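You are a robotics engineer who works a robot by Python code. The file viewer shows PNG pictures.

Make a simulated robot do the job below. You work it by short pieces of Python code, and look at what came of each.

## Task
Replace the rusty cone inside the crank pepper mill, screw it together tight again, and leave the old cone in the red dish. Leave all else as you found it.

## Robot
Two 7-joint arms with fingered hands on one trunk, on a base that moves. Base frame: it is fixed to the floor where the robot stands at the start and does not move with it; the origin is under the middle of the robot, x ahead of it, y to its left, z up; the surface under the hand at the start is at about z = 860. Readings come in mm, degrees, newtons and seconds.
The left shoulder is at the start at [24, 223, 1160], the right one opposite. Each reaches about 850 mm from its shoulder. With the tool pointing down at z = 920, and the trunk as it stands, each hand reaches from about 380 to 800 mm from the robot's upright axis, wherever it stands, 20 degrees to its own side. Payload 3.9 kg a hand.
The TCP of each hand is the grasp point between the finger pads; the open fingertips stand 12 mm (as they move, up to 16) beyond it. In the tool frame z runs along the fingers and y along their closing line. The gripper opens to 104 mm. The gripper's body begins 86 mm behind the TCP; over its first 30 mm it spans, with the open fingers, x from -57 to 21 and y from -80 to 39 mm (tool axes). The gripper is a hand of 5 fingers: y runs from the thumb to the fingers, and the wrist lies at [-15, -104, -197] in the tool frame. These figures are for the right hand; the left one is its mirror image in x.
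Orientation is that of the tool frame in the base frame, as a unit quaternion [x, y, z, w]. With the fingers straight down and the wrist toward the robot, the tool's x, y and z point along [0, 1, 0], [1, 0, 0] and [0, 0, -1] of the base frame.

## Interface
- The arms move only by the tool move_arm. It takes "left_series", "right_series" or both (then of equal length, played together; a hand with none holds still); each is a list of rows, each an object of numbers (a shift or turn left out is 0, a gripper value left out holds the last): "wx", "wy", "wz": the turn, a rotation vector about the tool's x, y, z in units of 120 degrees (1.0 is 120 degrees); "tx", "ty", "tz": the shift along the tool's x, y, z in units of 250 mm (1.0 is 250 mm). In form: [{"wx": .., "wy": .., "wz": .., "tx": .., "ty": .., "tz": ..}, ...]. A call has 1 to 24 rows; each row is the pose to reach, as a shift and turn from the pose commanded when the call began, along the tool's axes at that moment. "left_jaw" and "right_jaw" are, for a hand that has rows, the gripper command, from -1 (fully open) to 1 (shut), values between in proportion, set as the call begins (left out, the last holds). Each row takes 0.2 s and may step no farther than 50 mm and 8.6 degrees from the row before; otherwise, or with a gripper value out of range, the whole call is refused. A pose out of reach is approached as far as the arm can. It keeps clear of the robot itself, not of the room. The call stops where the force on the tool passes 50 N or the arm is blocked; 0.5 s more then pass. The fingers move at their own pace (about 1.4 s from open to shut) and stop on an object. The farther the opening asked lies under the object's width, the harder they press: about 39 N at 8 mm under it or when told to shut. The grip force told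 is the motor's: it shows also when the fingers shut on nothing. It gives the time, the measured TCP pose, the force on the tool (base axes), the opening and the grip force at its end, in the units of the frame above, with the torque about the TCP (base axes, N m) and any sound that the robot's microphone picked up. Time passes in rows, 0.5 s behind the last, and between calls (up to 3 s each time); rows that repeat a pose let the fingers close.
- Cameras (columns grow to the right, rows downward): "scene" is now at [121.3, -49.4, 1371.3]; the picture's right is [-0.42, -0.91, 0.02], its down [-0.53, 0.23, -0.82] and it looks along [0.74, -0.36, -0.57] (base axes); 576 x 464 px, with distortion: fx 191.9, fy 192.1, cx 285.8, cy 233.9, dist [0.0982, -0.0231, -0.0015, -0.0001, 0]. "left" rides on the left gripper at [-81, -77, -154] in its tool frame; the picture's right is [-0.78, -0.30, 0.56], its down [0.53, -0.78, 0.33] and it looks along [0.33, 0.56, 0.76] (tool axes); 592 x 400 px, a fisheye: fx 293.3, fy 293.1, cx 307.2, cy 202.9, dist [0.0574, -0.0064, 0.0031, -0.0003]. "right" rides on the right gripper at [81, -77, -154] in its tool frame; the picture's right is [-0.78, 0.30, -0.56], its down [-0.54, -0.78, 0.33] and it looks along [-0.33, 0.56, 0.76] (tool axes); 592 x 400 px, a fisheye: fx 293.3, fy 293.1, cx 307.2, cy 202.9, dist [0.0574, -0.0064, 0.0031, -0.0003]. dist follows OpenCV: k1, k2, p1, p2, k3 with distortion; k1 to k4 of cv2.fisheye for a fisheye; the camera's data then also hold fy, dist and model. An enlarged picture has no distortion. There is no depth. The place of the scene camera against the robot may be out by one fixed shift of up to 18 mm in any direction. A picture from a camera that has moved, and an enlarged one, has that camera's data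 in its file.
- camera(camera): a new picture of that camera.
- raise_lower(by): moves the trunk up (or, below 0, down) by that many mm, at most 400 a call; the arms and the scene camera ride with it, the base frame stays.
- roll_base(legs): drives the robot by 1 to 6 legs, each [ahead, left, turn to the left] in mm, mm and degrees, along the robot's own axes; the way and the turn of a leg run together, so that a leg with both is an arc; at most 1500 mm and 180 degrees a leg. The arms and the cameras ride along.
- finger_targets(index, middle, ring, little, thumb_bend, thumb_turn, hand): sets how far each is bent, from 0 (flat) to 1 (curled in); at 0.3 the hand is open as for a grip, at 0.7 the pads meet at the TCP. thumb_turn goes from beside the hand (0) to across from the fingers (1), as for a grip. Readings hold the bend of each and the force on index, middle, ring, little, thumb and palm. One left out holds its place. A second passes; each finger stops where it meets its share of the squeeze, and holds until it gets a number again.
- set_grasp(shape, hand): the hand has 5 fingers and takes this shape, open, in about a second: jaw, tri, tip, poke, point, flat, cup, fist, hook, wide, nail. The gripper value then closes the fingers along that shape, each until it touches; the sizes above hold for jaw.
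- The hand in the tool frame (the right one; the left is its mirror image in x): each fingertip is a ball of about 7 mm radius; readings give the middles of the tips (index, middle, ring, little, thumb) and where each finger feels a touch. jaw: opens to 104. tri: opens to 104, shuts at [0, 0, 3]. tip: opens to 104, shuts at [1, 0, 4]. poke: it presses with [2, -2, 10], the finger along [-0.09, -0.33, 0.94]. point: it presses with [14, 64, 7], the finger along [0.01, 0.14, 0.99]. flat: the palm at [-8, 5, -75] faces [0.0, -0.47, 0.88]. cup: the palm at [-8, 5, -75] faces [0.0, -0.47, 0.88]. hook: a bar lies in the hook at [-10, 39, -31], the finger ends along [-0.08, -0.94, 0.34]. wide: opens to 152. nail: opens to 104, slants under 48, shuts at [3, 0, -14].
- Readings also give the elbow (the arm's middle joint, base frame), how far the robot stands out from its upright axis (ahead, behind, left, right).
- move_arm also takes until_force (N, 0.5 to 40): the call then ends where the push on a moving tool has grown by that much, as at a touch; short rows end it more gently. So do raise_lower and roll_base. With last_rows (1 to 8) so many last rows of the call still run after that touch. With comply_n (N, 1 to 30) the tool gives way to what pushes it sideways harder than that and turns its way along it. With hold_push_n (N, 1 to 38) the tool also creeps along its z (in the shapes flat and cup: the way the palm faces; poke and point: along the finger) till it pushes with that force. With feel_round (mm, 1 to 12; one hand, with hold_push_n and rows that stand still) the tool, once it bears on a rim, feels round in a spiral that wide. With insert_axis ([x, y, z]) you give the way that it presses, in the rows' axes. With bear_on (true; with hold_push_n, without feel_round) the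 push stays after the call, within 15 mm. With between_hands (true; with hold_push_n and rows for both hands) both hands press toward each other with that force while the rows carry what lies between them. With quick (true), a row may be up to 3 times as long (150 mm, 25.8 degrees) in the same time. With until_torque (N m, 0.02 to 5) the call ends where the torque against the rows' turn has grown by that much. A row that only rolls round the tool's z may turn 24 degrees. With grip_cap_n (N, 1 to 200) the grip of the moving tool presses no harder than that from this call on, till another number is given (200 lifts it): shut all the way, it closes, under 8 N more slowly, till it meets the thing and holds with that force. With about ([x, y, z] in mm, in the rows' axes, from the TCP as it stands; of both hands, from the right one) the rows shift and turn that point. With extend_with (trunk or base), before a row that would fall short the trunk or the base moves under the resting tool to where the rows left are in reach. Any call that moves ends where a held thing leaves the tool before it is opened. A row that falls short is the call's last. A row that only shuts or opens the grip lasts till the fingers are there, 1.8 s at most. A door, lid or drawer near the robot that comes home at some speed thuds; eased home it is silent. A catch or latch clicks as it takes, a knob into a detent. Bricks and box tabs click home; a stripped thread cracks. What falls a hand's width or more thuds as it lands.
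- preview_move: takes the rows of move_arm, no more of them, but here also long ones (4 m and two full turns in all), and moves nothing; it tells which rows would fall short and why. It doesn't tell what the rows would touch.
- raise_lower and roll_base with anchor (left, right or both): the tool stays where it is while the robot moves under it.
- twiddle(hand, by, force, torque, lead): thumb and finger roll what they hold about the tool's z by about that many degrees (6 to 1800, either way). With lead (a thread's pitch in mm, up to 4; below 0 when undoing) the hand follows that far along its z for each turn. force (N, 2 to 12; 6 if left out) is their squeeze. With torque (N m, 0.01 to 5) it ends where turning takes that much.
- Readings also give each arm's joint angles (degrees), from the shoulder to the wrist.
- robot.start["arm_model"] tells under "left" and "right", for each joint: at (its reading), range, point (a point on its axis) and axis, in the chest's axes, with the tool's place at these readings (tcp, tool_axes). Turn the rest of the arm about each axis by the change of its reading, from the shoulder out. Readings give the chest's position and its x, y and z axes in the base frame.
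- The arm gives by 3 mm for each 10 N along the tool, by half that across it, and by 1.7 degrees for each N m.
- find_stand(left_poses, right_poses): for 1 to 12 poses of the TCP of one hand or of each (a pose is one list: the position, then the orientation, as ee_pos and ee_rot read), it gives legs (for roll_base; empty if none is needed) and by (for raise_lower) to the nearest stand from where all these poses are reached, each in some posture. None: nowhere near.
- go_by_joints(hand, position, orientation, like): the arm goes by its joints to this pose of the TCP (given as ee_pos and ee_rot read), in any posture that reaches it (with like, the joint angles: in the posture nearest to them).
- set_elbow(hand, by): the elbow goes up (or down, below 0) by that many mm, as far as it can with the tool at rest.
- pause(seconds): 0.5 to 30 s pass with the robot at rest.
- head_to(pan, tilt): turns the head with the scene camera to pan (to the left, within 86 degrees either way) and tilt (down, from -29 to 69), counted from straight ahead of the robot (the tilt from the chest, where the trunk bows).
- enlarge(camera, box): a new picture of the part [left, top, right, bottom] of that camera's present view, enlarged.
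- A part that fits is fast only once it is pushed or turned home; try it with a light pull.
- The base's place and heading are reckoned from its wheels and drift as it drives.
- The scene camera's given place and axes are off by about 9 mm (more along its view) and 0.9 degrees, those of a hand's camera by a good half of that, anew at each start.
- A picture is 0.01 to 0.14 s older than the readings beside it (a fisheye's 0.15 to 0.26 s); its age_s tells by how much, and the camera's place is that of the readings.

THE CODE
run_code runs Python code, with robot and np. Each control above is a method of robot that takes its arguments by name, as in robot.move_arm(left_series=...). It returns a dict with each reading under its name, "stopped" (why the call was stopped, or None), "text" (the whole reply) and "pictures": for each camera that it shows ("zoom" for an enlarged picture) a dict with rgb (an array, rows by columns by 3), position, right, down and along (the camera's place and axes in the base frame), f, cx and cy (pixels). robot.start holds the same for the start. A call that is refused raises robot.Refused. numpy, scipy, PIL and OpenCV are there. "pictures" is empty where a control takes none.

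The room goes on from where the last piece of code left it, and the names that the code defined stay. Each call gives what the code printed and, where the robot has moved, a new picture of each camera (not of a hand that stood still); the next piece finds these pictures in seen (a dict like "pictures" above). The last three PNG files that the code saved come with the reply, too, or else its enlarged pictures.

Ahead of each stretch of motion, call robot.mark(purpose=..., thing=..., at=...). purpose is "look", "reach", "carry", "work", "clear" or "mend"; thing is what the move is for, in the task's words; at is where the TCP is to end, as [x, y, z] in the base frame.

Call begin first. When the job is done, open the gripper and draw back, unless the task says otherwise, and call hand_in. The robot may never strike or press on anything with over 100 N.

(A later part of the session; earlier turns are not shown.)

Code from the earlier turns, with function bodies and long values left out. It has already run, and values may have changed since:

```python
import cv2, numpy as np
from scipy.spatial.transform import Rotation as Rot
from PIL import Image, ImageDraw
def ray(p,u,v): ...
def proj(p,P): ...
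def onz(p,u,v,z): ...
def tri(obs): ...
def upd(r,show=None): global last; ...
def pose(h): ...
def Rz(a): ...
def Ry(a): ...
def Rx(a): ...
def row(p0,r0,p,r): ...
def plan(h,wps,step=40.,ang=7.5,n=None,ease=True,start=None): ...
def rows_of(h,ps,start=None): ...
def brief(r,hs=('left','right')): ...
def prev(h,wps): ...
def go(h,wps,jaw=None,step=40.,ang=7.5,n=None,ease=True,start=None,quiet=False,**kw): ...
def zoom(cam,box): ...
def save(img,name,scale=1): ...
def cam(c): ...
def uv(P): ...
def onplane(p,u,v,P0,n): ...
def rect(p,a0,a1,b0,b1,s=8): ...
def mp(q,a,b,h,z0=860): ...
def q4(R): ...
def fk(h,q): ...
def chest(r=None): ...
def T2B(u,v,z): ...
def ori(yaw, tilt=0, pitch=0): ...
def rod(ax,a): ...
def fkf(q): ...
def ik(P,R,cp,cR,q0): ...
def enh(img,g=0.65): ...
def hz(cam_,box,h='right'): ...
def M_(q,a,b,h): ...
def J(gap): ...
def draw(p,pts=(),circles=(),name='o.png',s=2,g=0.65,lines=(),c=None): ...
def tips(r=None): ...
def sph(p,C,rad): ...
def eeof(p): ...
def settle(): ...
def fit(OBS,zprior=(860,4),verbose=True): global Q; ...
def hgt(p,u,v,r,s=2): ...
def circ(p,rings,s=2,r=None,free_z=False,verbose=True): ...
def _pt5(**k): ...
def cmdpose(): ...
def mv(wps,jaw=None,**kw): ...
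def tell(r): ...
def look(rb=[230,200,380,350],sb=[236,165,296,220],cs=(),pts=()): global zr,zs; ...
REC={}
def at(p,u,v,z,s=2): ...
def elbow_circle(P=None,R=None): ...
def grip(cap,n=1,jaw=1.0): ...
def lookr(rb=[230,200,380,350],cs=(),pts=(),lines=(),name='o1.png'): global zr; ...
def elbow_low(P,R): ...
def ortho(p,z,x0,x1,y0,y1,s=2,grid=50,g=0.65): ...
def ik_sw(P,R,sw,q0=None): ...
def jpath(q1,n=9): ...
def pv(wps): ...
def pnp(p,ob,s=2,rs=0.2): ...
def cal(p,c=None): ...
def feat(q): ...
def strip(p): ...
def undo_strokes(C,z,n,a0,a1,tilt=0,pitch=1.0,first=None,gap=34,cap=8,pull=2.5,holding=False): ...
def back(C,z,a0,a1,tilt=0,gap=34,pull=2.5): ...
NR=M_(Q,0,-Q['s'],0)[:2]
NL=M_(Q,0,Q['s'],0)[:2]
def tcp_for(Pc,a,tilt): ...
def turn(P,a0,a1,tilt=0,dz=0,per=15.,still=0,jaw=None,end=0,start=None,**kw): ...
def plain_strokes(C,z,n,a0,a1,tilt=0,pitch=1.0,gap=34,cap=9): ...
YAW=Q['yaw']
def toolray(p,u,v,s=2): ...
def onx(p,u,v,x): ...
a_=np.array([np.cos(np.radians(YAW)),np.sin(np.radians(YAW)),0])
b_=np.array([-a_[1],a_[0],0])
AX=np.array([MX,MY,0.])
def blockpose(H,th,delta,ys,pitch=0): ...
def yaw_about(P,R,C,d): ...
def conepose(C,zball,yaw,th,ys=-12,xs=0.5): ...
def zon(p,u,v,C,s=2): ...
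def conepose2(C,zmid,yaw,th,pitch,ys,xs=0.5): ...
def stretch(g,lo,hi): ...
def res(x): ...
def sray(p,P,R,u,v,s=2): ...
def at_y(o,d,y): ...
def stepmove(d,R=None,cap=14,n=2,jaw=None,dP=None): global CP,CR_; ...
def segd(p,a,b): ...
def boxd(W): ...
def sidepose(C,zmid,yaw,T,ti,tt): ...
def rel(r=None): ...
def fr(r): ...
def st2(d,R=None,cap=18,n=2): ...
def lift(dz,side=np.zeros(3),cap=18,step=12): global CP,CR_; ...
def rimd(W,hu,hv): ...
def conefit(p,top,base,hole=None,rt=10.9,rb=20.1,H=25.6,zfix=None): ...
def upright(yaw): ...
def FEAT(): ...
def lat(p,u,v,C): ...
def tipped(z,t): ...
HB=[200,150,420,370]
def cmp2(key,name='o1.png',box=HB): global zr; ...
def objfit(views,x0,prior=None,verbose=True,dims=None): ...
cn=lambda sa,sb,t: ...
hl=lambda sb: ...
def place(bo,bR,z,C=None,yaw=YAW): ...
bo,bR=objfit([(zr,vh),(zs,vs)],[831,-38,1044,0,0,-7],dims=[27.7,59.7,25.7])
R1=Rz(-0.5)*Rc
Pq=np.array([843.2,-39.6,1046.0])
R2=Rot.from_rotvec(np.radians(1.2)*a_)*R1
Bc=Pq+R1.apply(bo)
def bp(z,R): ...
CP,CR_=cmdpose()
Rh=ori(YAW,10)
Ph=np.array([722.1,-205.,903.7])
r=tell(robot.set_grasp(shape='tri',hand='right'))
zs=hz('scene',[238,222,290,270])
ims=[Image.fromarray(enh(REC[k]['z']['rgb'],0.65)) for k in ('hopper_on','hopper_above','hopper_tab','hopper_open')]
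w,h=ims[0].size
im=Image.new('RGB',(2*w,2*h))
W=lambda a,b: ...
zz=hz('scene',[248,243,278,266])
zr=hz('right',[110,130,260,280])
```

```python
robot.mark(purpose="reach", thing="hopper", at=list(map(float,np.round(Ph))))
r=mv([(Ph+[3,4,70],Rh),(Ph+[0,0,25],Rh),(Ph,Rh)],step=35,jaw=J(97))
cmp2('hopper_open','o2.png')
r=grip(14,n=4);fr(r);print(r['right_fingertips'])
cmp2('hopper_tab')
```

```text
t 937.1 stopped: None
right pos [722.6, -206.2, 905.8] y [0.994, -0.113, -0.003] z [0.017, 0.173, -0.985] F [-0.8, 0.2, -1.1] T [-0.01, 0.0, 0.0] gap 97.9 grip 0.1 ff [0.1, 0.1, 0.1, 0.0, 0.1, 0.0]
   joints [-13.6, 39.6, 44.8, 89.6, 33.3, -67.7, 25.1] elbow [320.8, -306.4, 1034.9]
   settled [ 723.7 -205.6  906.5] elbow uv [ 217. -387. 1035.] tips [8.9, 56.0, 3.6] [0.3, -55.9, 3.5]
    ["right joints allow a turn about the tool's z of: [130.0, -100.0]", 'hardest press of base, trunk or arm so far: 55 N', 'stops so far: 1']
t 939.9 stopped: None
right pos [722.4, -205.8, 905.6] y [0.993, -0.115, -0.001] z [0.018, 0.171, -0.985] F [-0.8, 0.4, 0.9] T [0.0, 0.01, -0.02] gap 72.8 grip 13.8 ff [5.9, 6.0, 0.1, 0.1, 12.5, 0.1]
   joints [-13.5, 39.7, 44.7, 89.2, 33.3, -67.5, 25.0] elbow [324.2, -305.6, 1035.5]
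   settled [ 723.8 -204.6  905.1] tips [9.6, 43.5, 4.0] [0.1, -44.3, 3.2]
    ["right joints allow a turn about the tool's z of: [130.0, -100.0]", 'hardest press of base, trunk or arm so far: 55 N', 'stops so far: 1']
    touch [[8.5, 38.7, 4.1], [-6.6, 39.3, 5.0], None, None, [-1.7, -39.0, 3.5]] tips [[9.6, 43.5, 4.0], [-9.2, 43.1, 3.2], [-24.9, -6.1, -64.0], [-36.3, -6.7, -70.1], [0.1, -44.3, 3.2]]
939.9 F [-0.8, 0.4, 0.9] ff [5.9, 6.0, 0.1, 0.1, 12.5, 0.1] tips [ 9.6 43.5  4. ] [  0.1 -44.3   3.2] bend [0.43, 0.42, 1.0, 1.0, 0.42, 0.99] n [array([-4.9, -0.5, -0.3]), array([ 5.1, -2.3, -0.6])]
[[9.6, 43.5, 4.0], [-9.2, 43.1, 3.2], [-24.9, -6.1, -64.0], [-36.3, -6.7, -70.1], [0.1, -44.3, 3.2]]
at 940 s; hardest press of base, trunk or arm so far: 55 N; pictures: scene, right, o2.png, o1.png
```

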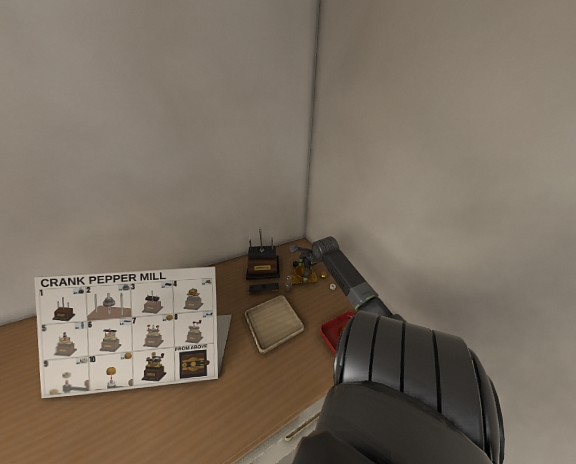

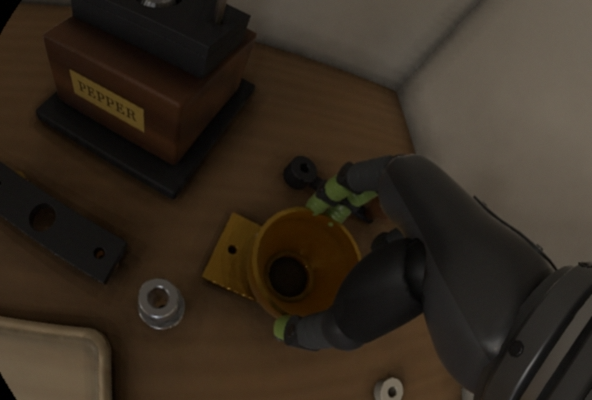

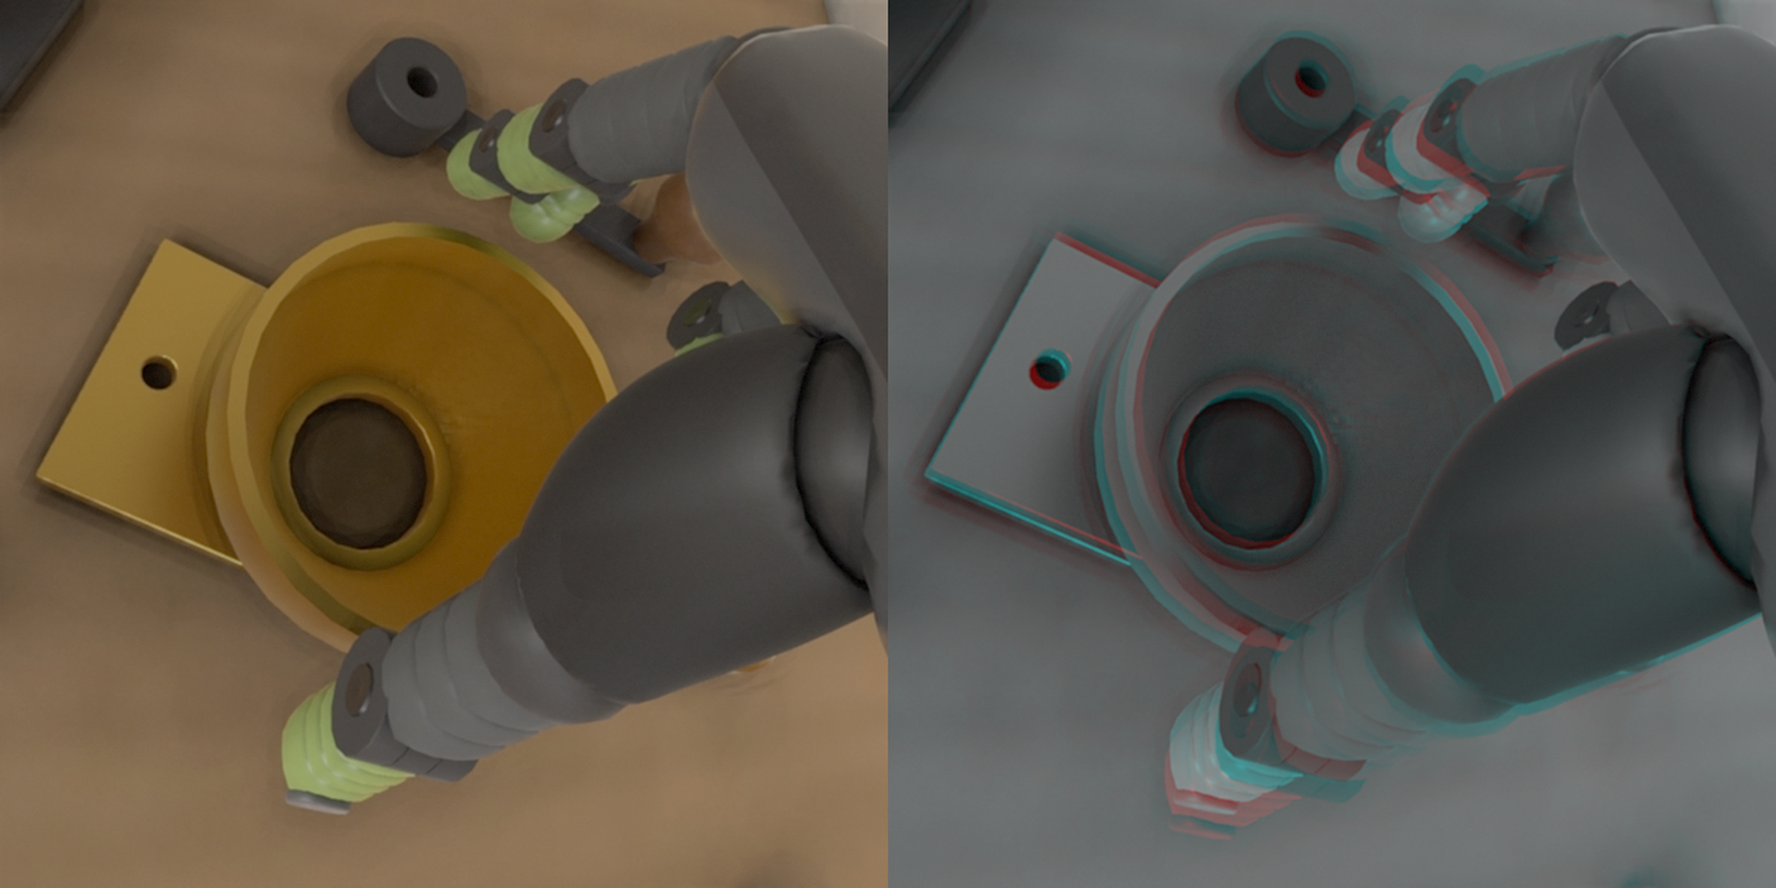

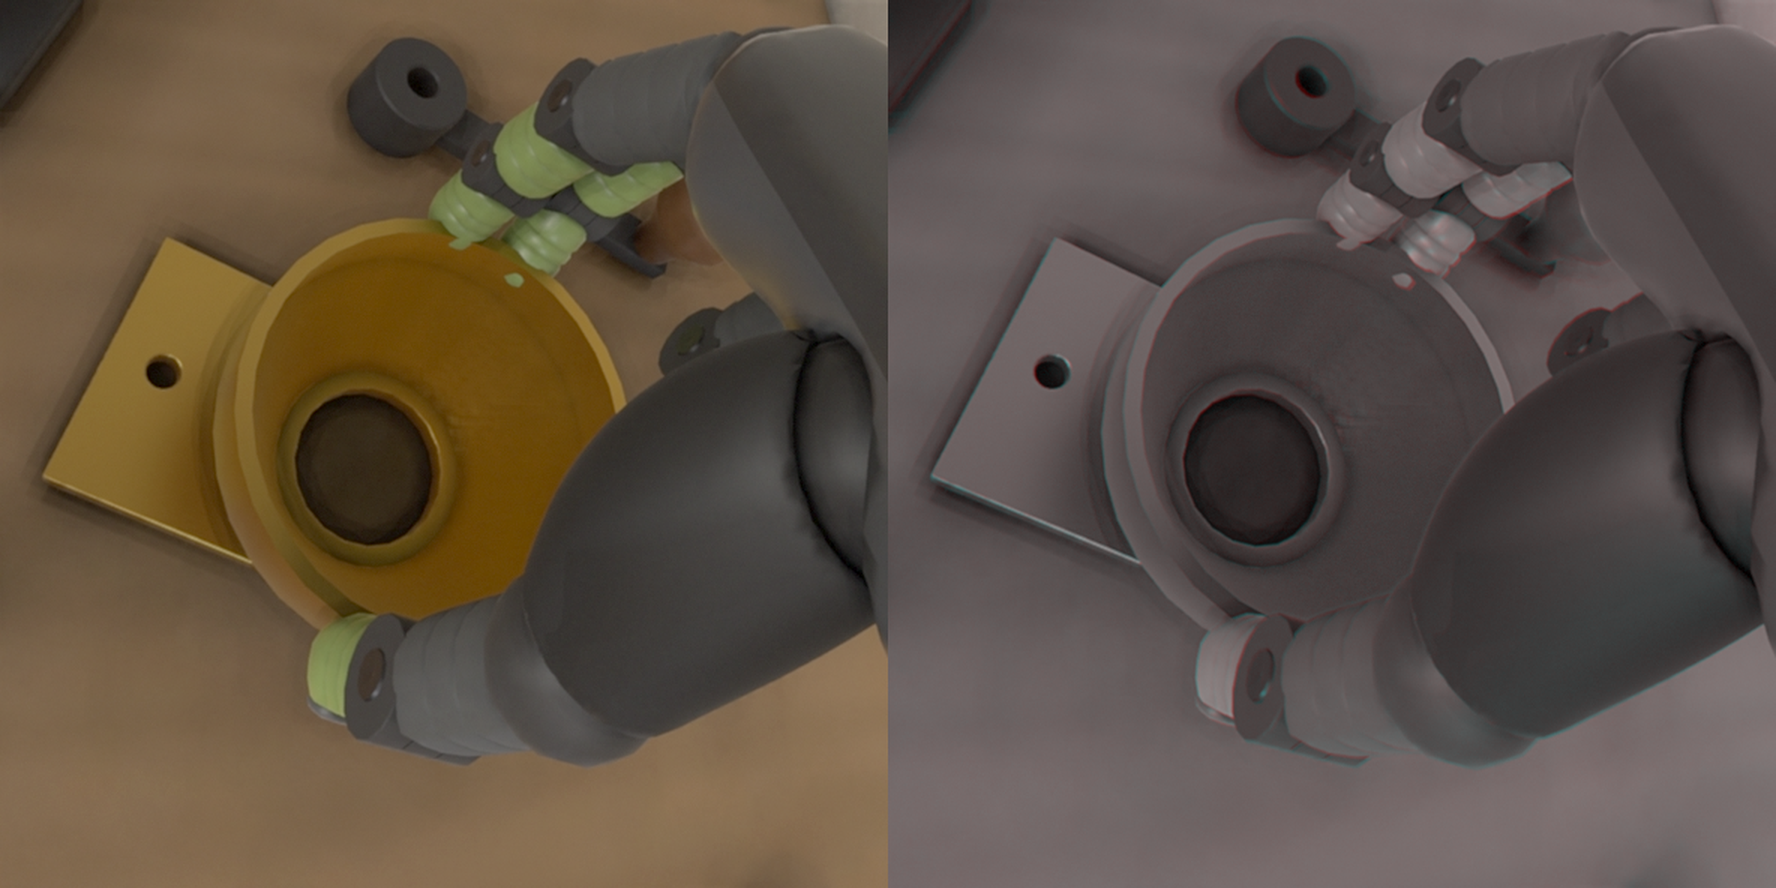

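```python
robot.mark(purpose="carry", thing="hopper", at=[831,-39,1011])
Pt=np.array([831.3,-38.8,1141.]);Pab=np.array([831.4,-38.9,1082.5])
r=mv([(Ph+[0,0,15],Rh),(Ph+[8,-2,90],Rh),(Pt+[-60,-85,-2],Rh),(Pt+[-8,-10,2],Rh),(Pt+[0,0,-10],Rh),(Pab,Rh)],step=28,grip_cap_n=14);fr(r)
cmp2('hopper_above')
zs=hz('scene',[238,212,286,252]);draw(zs,[],[],'o2.png',g=0.7)
draw(zr,[],[],'o3.png',g=0.6)
```

```text
t 944.4 stopped: None
right pos [830.5, -37.2, 1081.8] y [0.993, -0.115, -0.0] z [0.02, 0.172, -0.985] F [0.3, -0.2, -2.7] T [0.02, 0.01, 0.01] gap 71.3 grip 14.0 ff [6.0, 6.4, 0.1, 0.0, 11.9, 0.1]
   joints [40.5, 61.6, -8.8, 70.9, 37.7, -79.1, 43.7] elbow [477.2, -224.5, 1167.0]
   settled [ 830.9  -37.9 1082.3] elbow uv [ 391. -354. 1167.] tips [9.6, 43.5, 4.0] [0.1, -44.3, 3.2]
    ["right joints allow a turn about the tool's z of: [70.0, -80.0]", 'hardest press of base, trunk or arm so far: 55 N', 'stops so far: 1']
944.4 F [0.3, -0.2, -2.7] ff [6.0, 6.4, 0.1, 0.0, 11.9, 0.1] tips [ 9.6 43.5  4. ] [  0.1 -44.3   3.2] bend [0.43, 0.42, 1.0, 1.0, 0.43, 0.99] n [array([-5.8, -1.3,  0.7]), array([ 5.3, -1.4,  0.4])]
at 944 s; hardest press of base, trunk or arm so far: 55 N; pictures: scene, right, o1.png, o2.png, o3.png
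```

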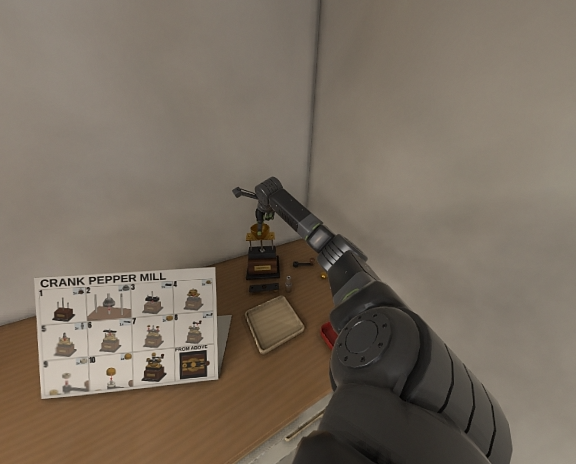

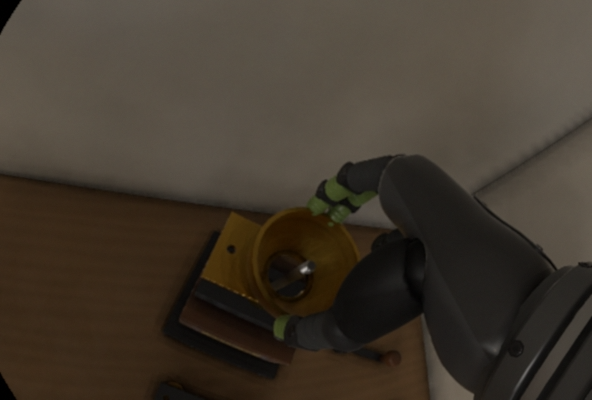

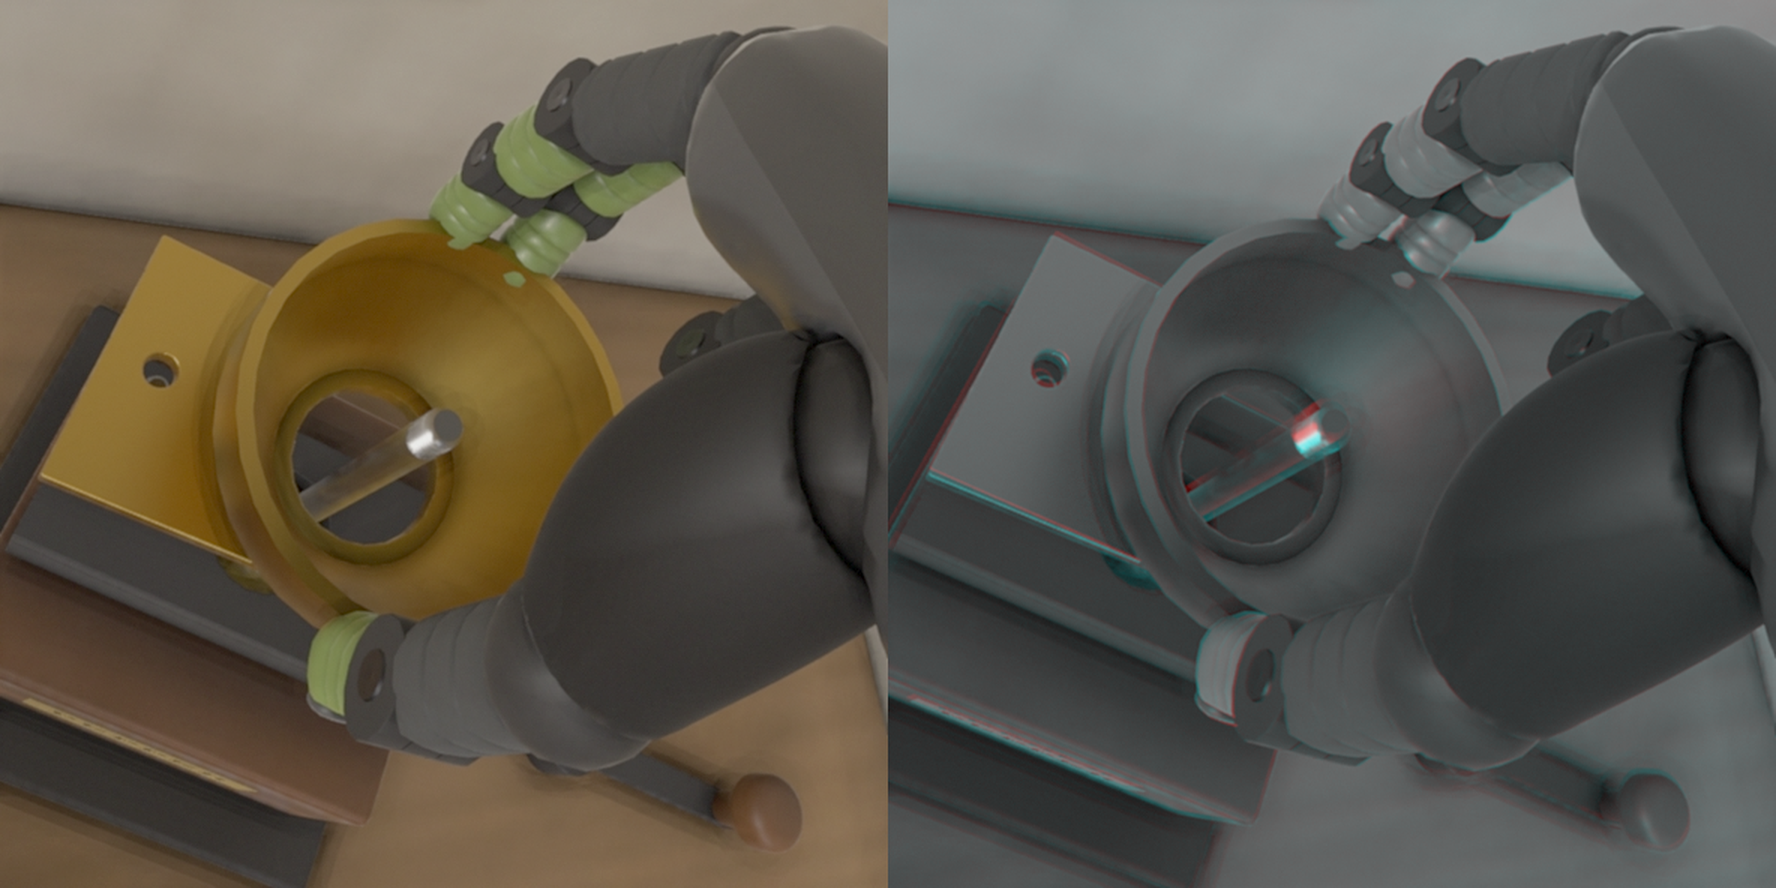

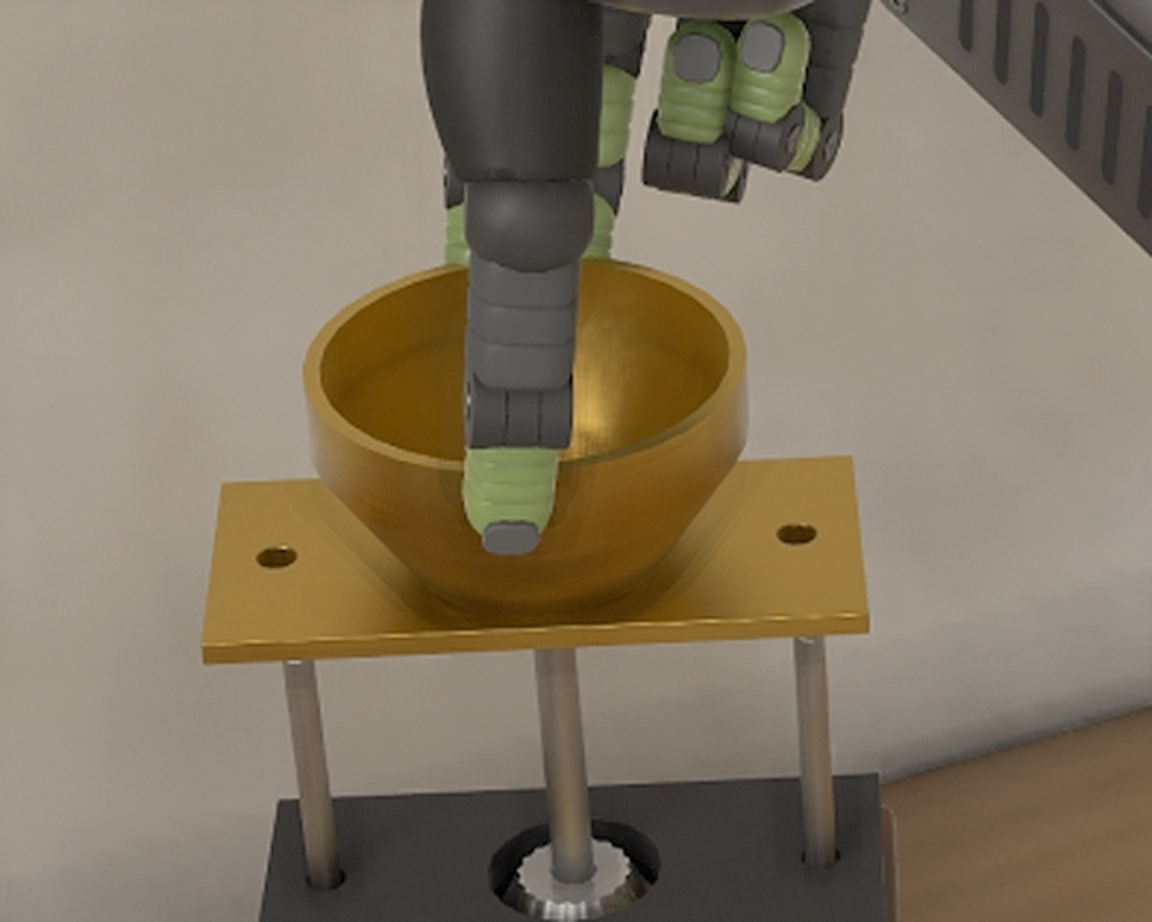

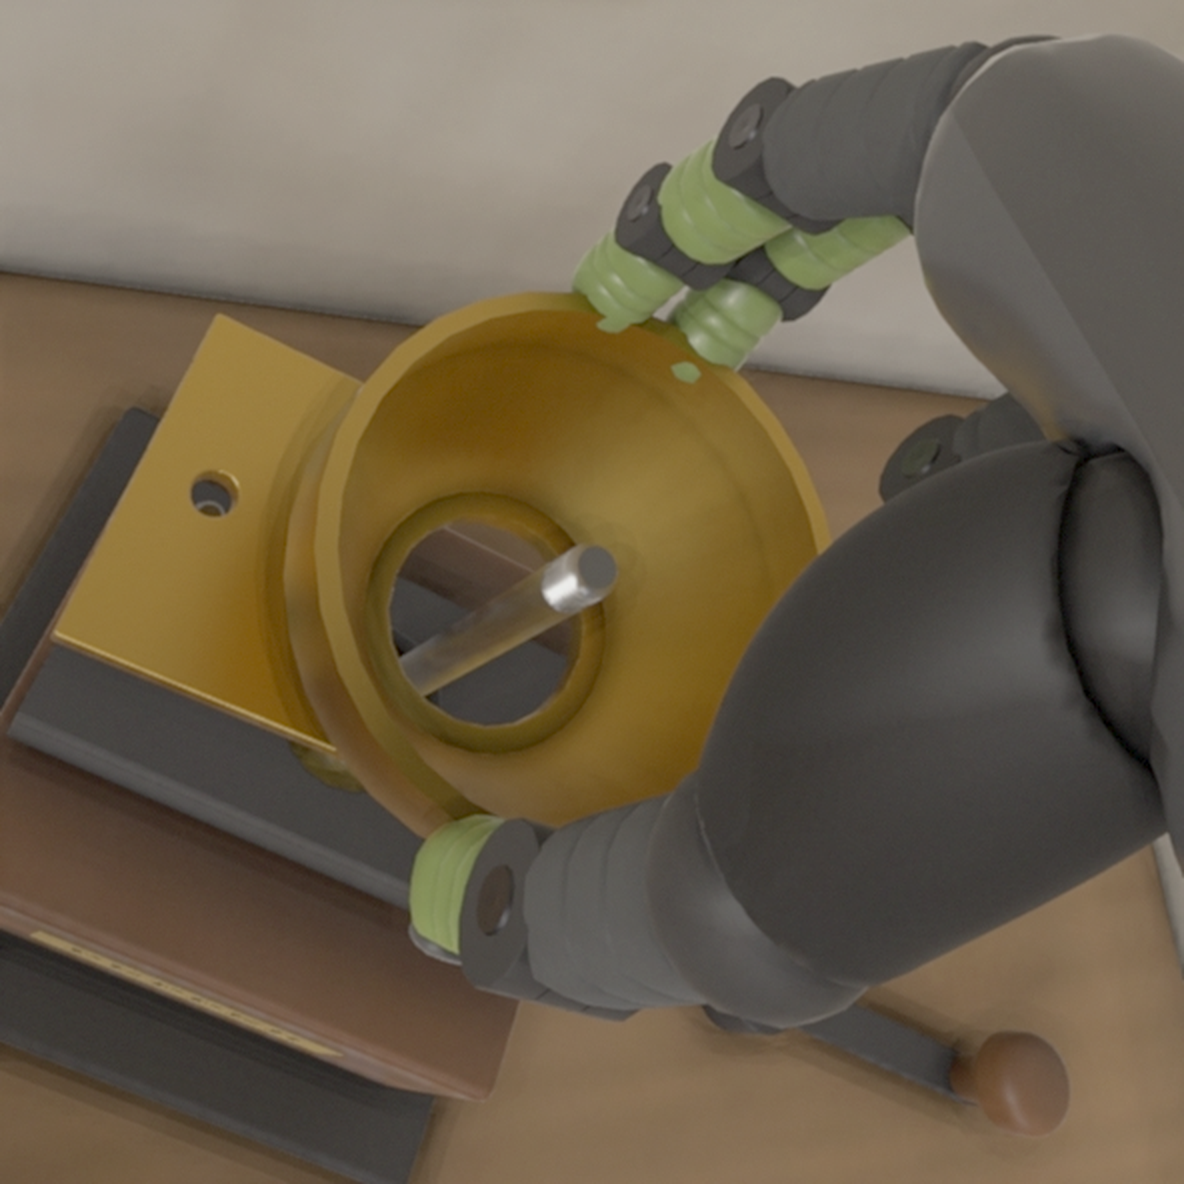

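```python
vh=[(cn(1,1,1),(218,315)),(cn(-1,1,1),(53,636)),(hl(1),(215,493))]
vs=[(cn(1,1,1),(222,483)),(cn(-1,1,1),(202,646)),(cn(-1,1,0),(203,663)),(cn(-1,-1,1),(868,613)),(cn(-1,-1,0),(869,632)),(cn(1,-1,1),(852,456)),(hl(1),(277,556)),(hl(-1),(797,533))]
ho,hR=objfit([(zr,vh),(zs,vs)],[831,-38,1040,0,0,-7],dims=[27.7,59.7,4.5])
vP,vR=pnp(zr,{'rod':(595,568),'sL':(209,516),'b1FR':(487,1101),'r1FL':(9,722)})
B0=vP+vR.apply(ho);BR_=vR*hR
print('plate by hand camera',B0,np.round(BR_.as_rotvec(degrees=True),2).tolist())
for s,N in((1,NL),(-1,NR)): print('hole bottom - stud',np.round(B0+BR_.apply([0,s*47.9,0])-np.r_[N[:2],0],2).tolist())
for nm,uvp,C in [('holeL',(277,556),NL),('studL',(299,675),NL),('studL',(322,870),NL),('holeR',(797,533),NR),('studR',(809,650),NR),('studR',(820,850),NR)]: print(nm,lat(zs,*uvp,C))
```

```text
origin [ 830.6  -37.2 1039.1] rotvec [1.05, 0.09, -4.73] scene shift [-0.5  0.  -0.9] dims [28.  59.7  4.2] res [ 0.1 -0.5  0.7 -0.7 -1.   2.2  0.2 -0.6 -0.7 -2.2  0.5  0.5  0.5 -0.5 -0.1  0.1 -0.  -0.9  0.   1.8 -0.4  1.4]
visual TCP [ 833.   -37.3 1081.8] shift [ 2.1  0.5 -0.5] rot [-0.1, -0.08, -0.06] res [ 0.  -0.3 -0.9  0.9 -0.1  1.   1.  -1.2]
plate by hand camera [ 832.8  -36.8 1038.7] [0.95, 0.0, -4.79]
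hole bottom - stud [-0.17, 1.28, 1039.48]
hole bottom - stud [3.12, 1.04, 1037.89]
holeL (0.83, [-0.04, 1.0, 0.0])
studL (-0.48, [-0.04, 1.0, 0.0])
studL (-0.25, [-0.04, 1.0, 0.0])
holeR (0.49, [0.1, 1.0, -0.0])
studR (-0.63, [0.1, 1.0, -0.0])
studR (-0.77, [0.1, 1.0, -0.0])
at 944 s; hardest press of base, trunk or arm so far: 55 N; pictures: none, as the robot has not moved
```

```python
P0,R0_=cmdpose()
Rh2=Rz(-2.0)*Rot.from_rotvec(np.radians(-1.0)*a_)*Rh
Hc=Pab+Rh.apply(ho)+[-1.2,-1.1,0]
def hp(z,R=None,d=(0,0)):
    R=R or Rh2;return np.r_[Hc[:2]+d,z]-R.apply(ho),R
print(Hc)
r=mv([hp(Hc[2]-3.5)],n=3,ease=False,grip_cap_n=14);fr(r)
zr=hz('right',HB);draw(zr,[],[],'o1.png',g=0.6)
zs=hz('scene',[238,212,286,252]);draw(zs,[],[],'o2.png',g=0.7)
```

```text
[ 829.9  -39.4 1039.4]
t 945.2 stopped: None
right pos [830.5, -38.4, 1078.7] y [0.989, -0.151, -0.004] z [0.02, 0.157, -0.987] F [-0.2, -0.4, -2.8] T [0.03, 0.01, -0.01] gap 71.3 grip 13.9 ff [6.2, 6.5, 0.0, 0.1, 11.9, 0.0]
   joints [41.3, 61.2, -9.8, 70.9, 35.9, -80.4, 45.6] elbow [480.6, -218.6, 1167.4]
   settled [ 831.5  -37.8 1079.5] elbow uv [ 396. -350. 1167.] tips [9.6, 43.5, 4.0] [0.1, -44.3, 3.2]
    ["right joints allow a turn about the tool's z of: [70.0, -80.0]", 'hardest press of base, trunk or arm so far: 55 N', 'stops so far: 1']
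945.2 F [-0.2, -0.4, -2.8] ff [6.2, 6.5, 0.0, 0.1, 11.9, 0.0] tips [ 9.6 43.5  4. ] [  0.1 -44.3   3.2] bend [0.43, 0.42, 1.0, 1.0, 0.43, 0.99] n [array([-5.9, -1.4,  0.1]), array([ 5.4, -2.2,  0.7])]
at 945 s; hardest press of base, trunk or arm so far: 55 N; pictures: scene, o1.png, o2.png
```

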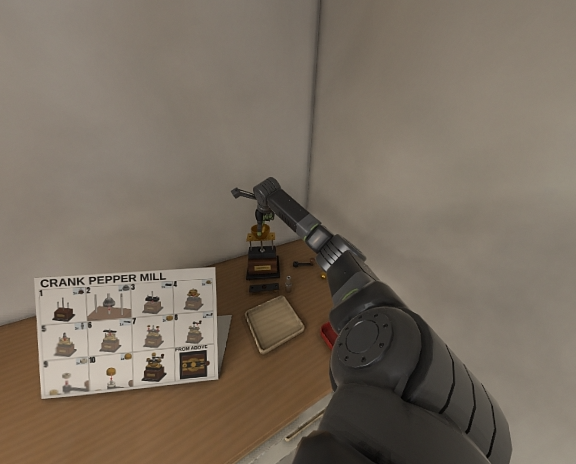

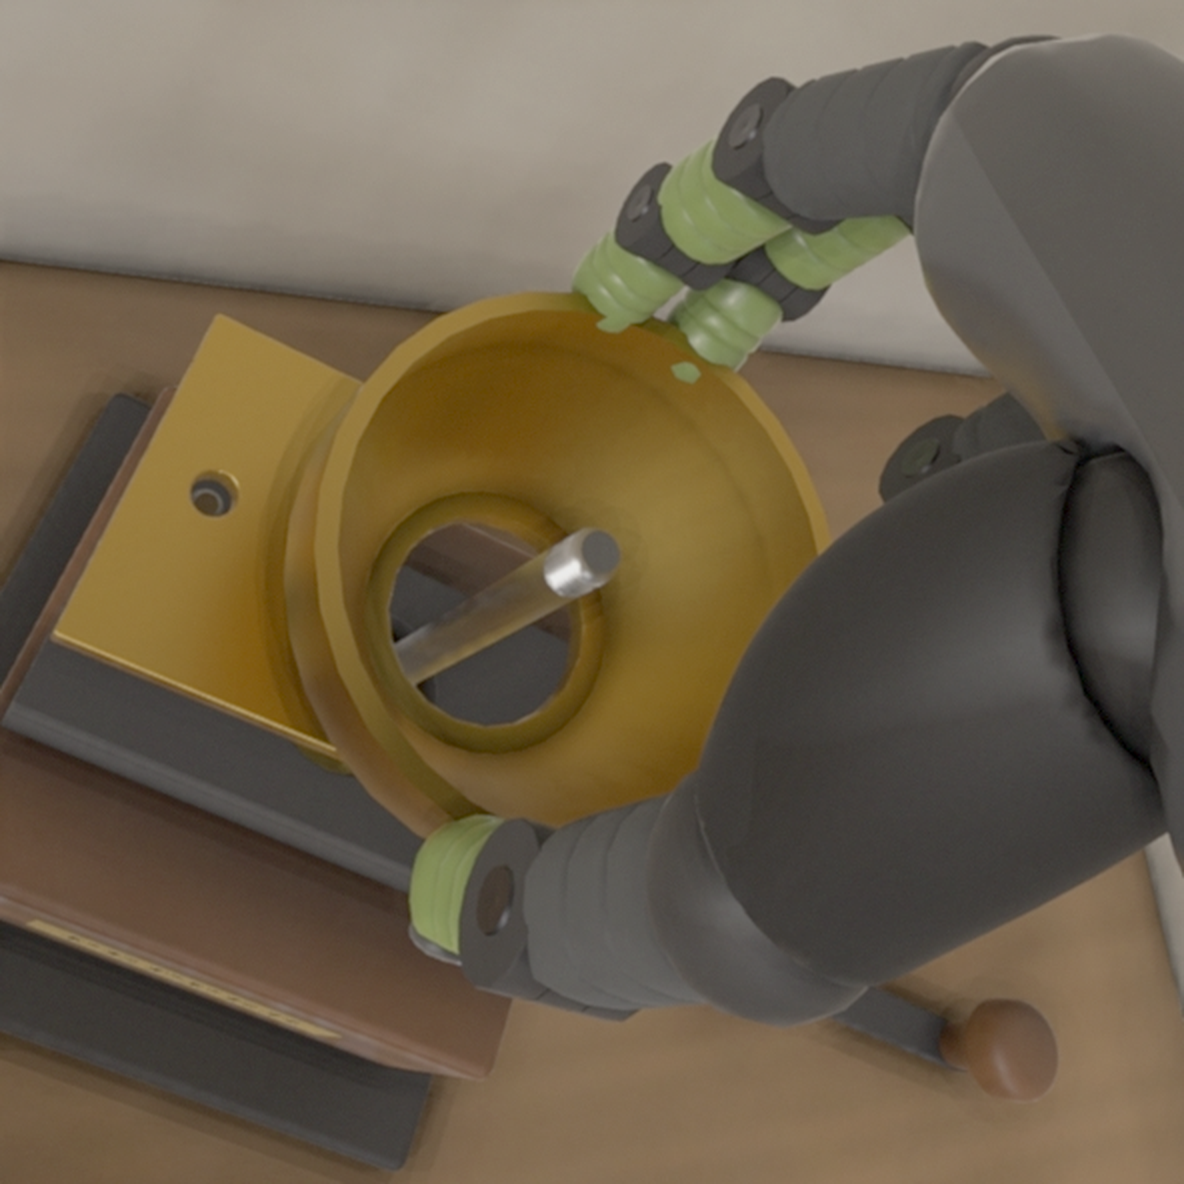

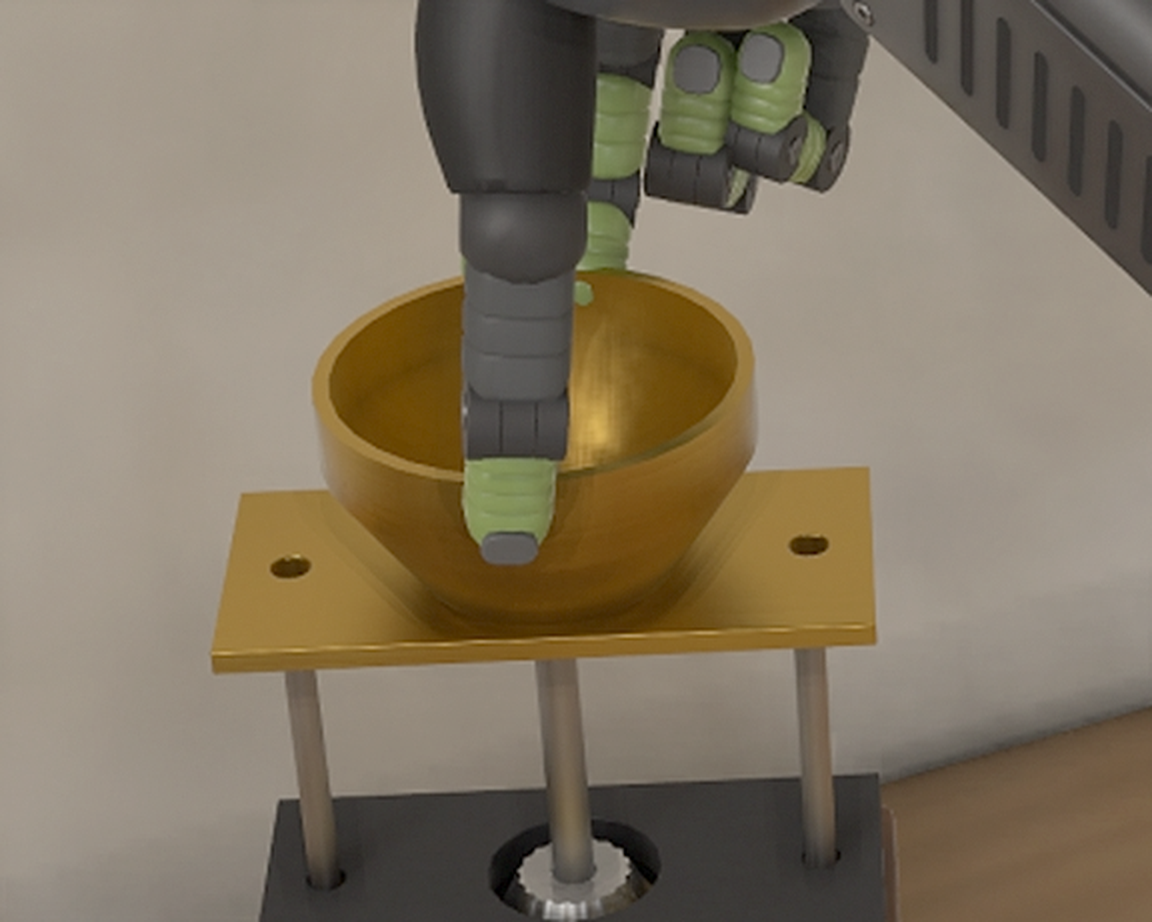

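```python
vs=[(cn(1,1,1),(242,493)),(cn(-1,1,1),(212,656)),(cn(-1,1,0),(213,673)),(cn(-1,-1,1),(875,624)),(cn(-1,-1,0),(876,642)),(cn(1,-1,1),(869,467)),(hl(1),(290,566)),(hl(-1),(809,544))]
ho2,hR2=objfit([(zr,vh),(zs,vs)],[831,-38,1036,0,0,-7],dims=[27.9,59.7,4.3])
vP,vR=pnp(zr,{'rod':(599,552),'sL':(206,504),'b1FR':(485,1079),'r1FL':(2,722)})
B0=vP+vR.apply(ho2);BR_=vR*hR2
print('plate by hand camera',B0,np.round(BR_.as_rotvec(degrees=True),2).tolist())
for s,N in((1,NL),(-1,NR)): print('hole bottom - stud',np.round(B0+BR_.apply([0,s*47.9,0])-np.r_[N[:2],0],2).tolist())
for nm,uvp,C in [('holeL',(290,566),NL),('studL',(300,685),NL),('holeR',(809,544),NR),('studR',(810,660),NR)]: print(nm,lat(zs,*uvp,C))
```

```text
origin [ 831.1  -37.8 1036.4] rotvec [-0.14, 0.37, -6.72] scene shift [-0.8 -1.5 -0.6] dims [28.1 59.7  4.1] res [ 0.5 -0.5  0.4 -0.6 -1.   2.2 -0.2 -0.1 -1.  -2.   0.6 -0.   0.3 -0.4  0.1  0.5 -0.5 -1.5  1.2  2.2 -0.6  1.1]
visual TCP [ 831.5  -38.  1079.5] shift [ 0.  -0.2  0.1] rot [-0.07, -0.14, -0.03] res [ 0.6 -0.2 -2.   2.2  0.8  1.   0.8 -3.7]
plate by hand camera [ 831.2  -38.1 1036.4] [-0.2, 0.23, -6.75]
hole bottom - stud [-0.17, -0.23, 1036.24]
hole bottom - stud [-0.13, -0.15, 1036.6]
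holeL (-1.2, [-0.03, 1.0, 0.0])
studL (-0.34, [-0.04, 1.0, 0.0])
holeR (-1.54, [0.1, 0.99, -0.0])
studR (-0.62, [0.1, 1.0, -0.0])
at 945 s; hardest press of base, trunk or arm so far: 55 N; pictures: none, as the robot has not moved
```

```python
r=mv([hp(Hc[2]-6,d=(0.1,0.6)),hp(Hc[2]-26,d=(0.3,0.6))],step=2.5,ease=False,until_force=3,grip_cap_n=14);fr(r)
if not r['stopped']:
    r=mv([hp(962,d=(0.5,0.6))],step=5,ease=False,until_force=4,grip_cap_n=14);fr(r)
zr=hz('right',HB);draw(zr,[],[],'o1.png',g=0.6)
zs=hz('scene',[238,222,290,270]);draw(zs,[],[],'o2.png',g=0.7)
```

```text
t 947.5 stopped: stopped in row 9 (right hand): the force on the tool changed by as much as was asked; the commanded pose now lies on the row's line, as far along as the tool got
right pos [830.4, -39.7, 1064.8] y [0.989, -0.15, -0.005] z [0.019, 0.156, -0.988] F [1.3, 0.5, -2.8] T [-0.02, -0.03, 0.05] gap 71.3 grip 13.7 ff [7.0, 6.9, 0.0, 0.0, 12.1, 0.0]
   joints [39.0, 60.9, -9.3, 71.0, 35.8, -78.8, 46.2] elbow [475.6, -225.5, 1164.1]
   settled [ 831.3  -38.7 1064.3] elbow uv [ 389. -355. 1164.] tips [8.2, 42.7, 4.4] [0.1, -44.3, 3.2]
    ["right joints allow a turn about the tool's z of: [70.0, -80.0]", 'hardest press of base, trunk or arm so far: 55 N', 'stops so far: 1', "stopped in row 9 (right hand): the force on the tool changed by as much as was asked; the commanded pose now lies on the row's line, as far along as the tool got"]
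947.5 F [1.3, 0.5, -2.8] ff [7.0, 6.9, 0.0, 0.0, 12.1, 0.0] tips [ 8.2 42.7  4.4] [  0.1 -44.3   3.2] bend [0.42, 0.42, 1.0, 1.0, 0.43, 0.99] n [array([-4.8, -0.3, -0.5]), array([ 4.9, -1.8,  0.4])]
at 947 s; hardest press of base, trunk or arm so far: 55 N; pictures: scene, right, o1.png, o2.png
```

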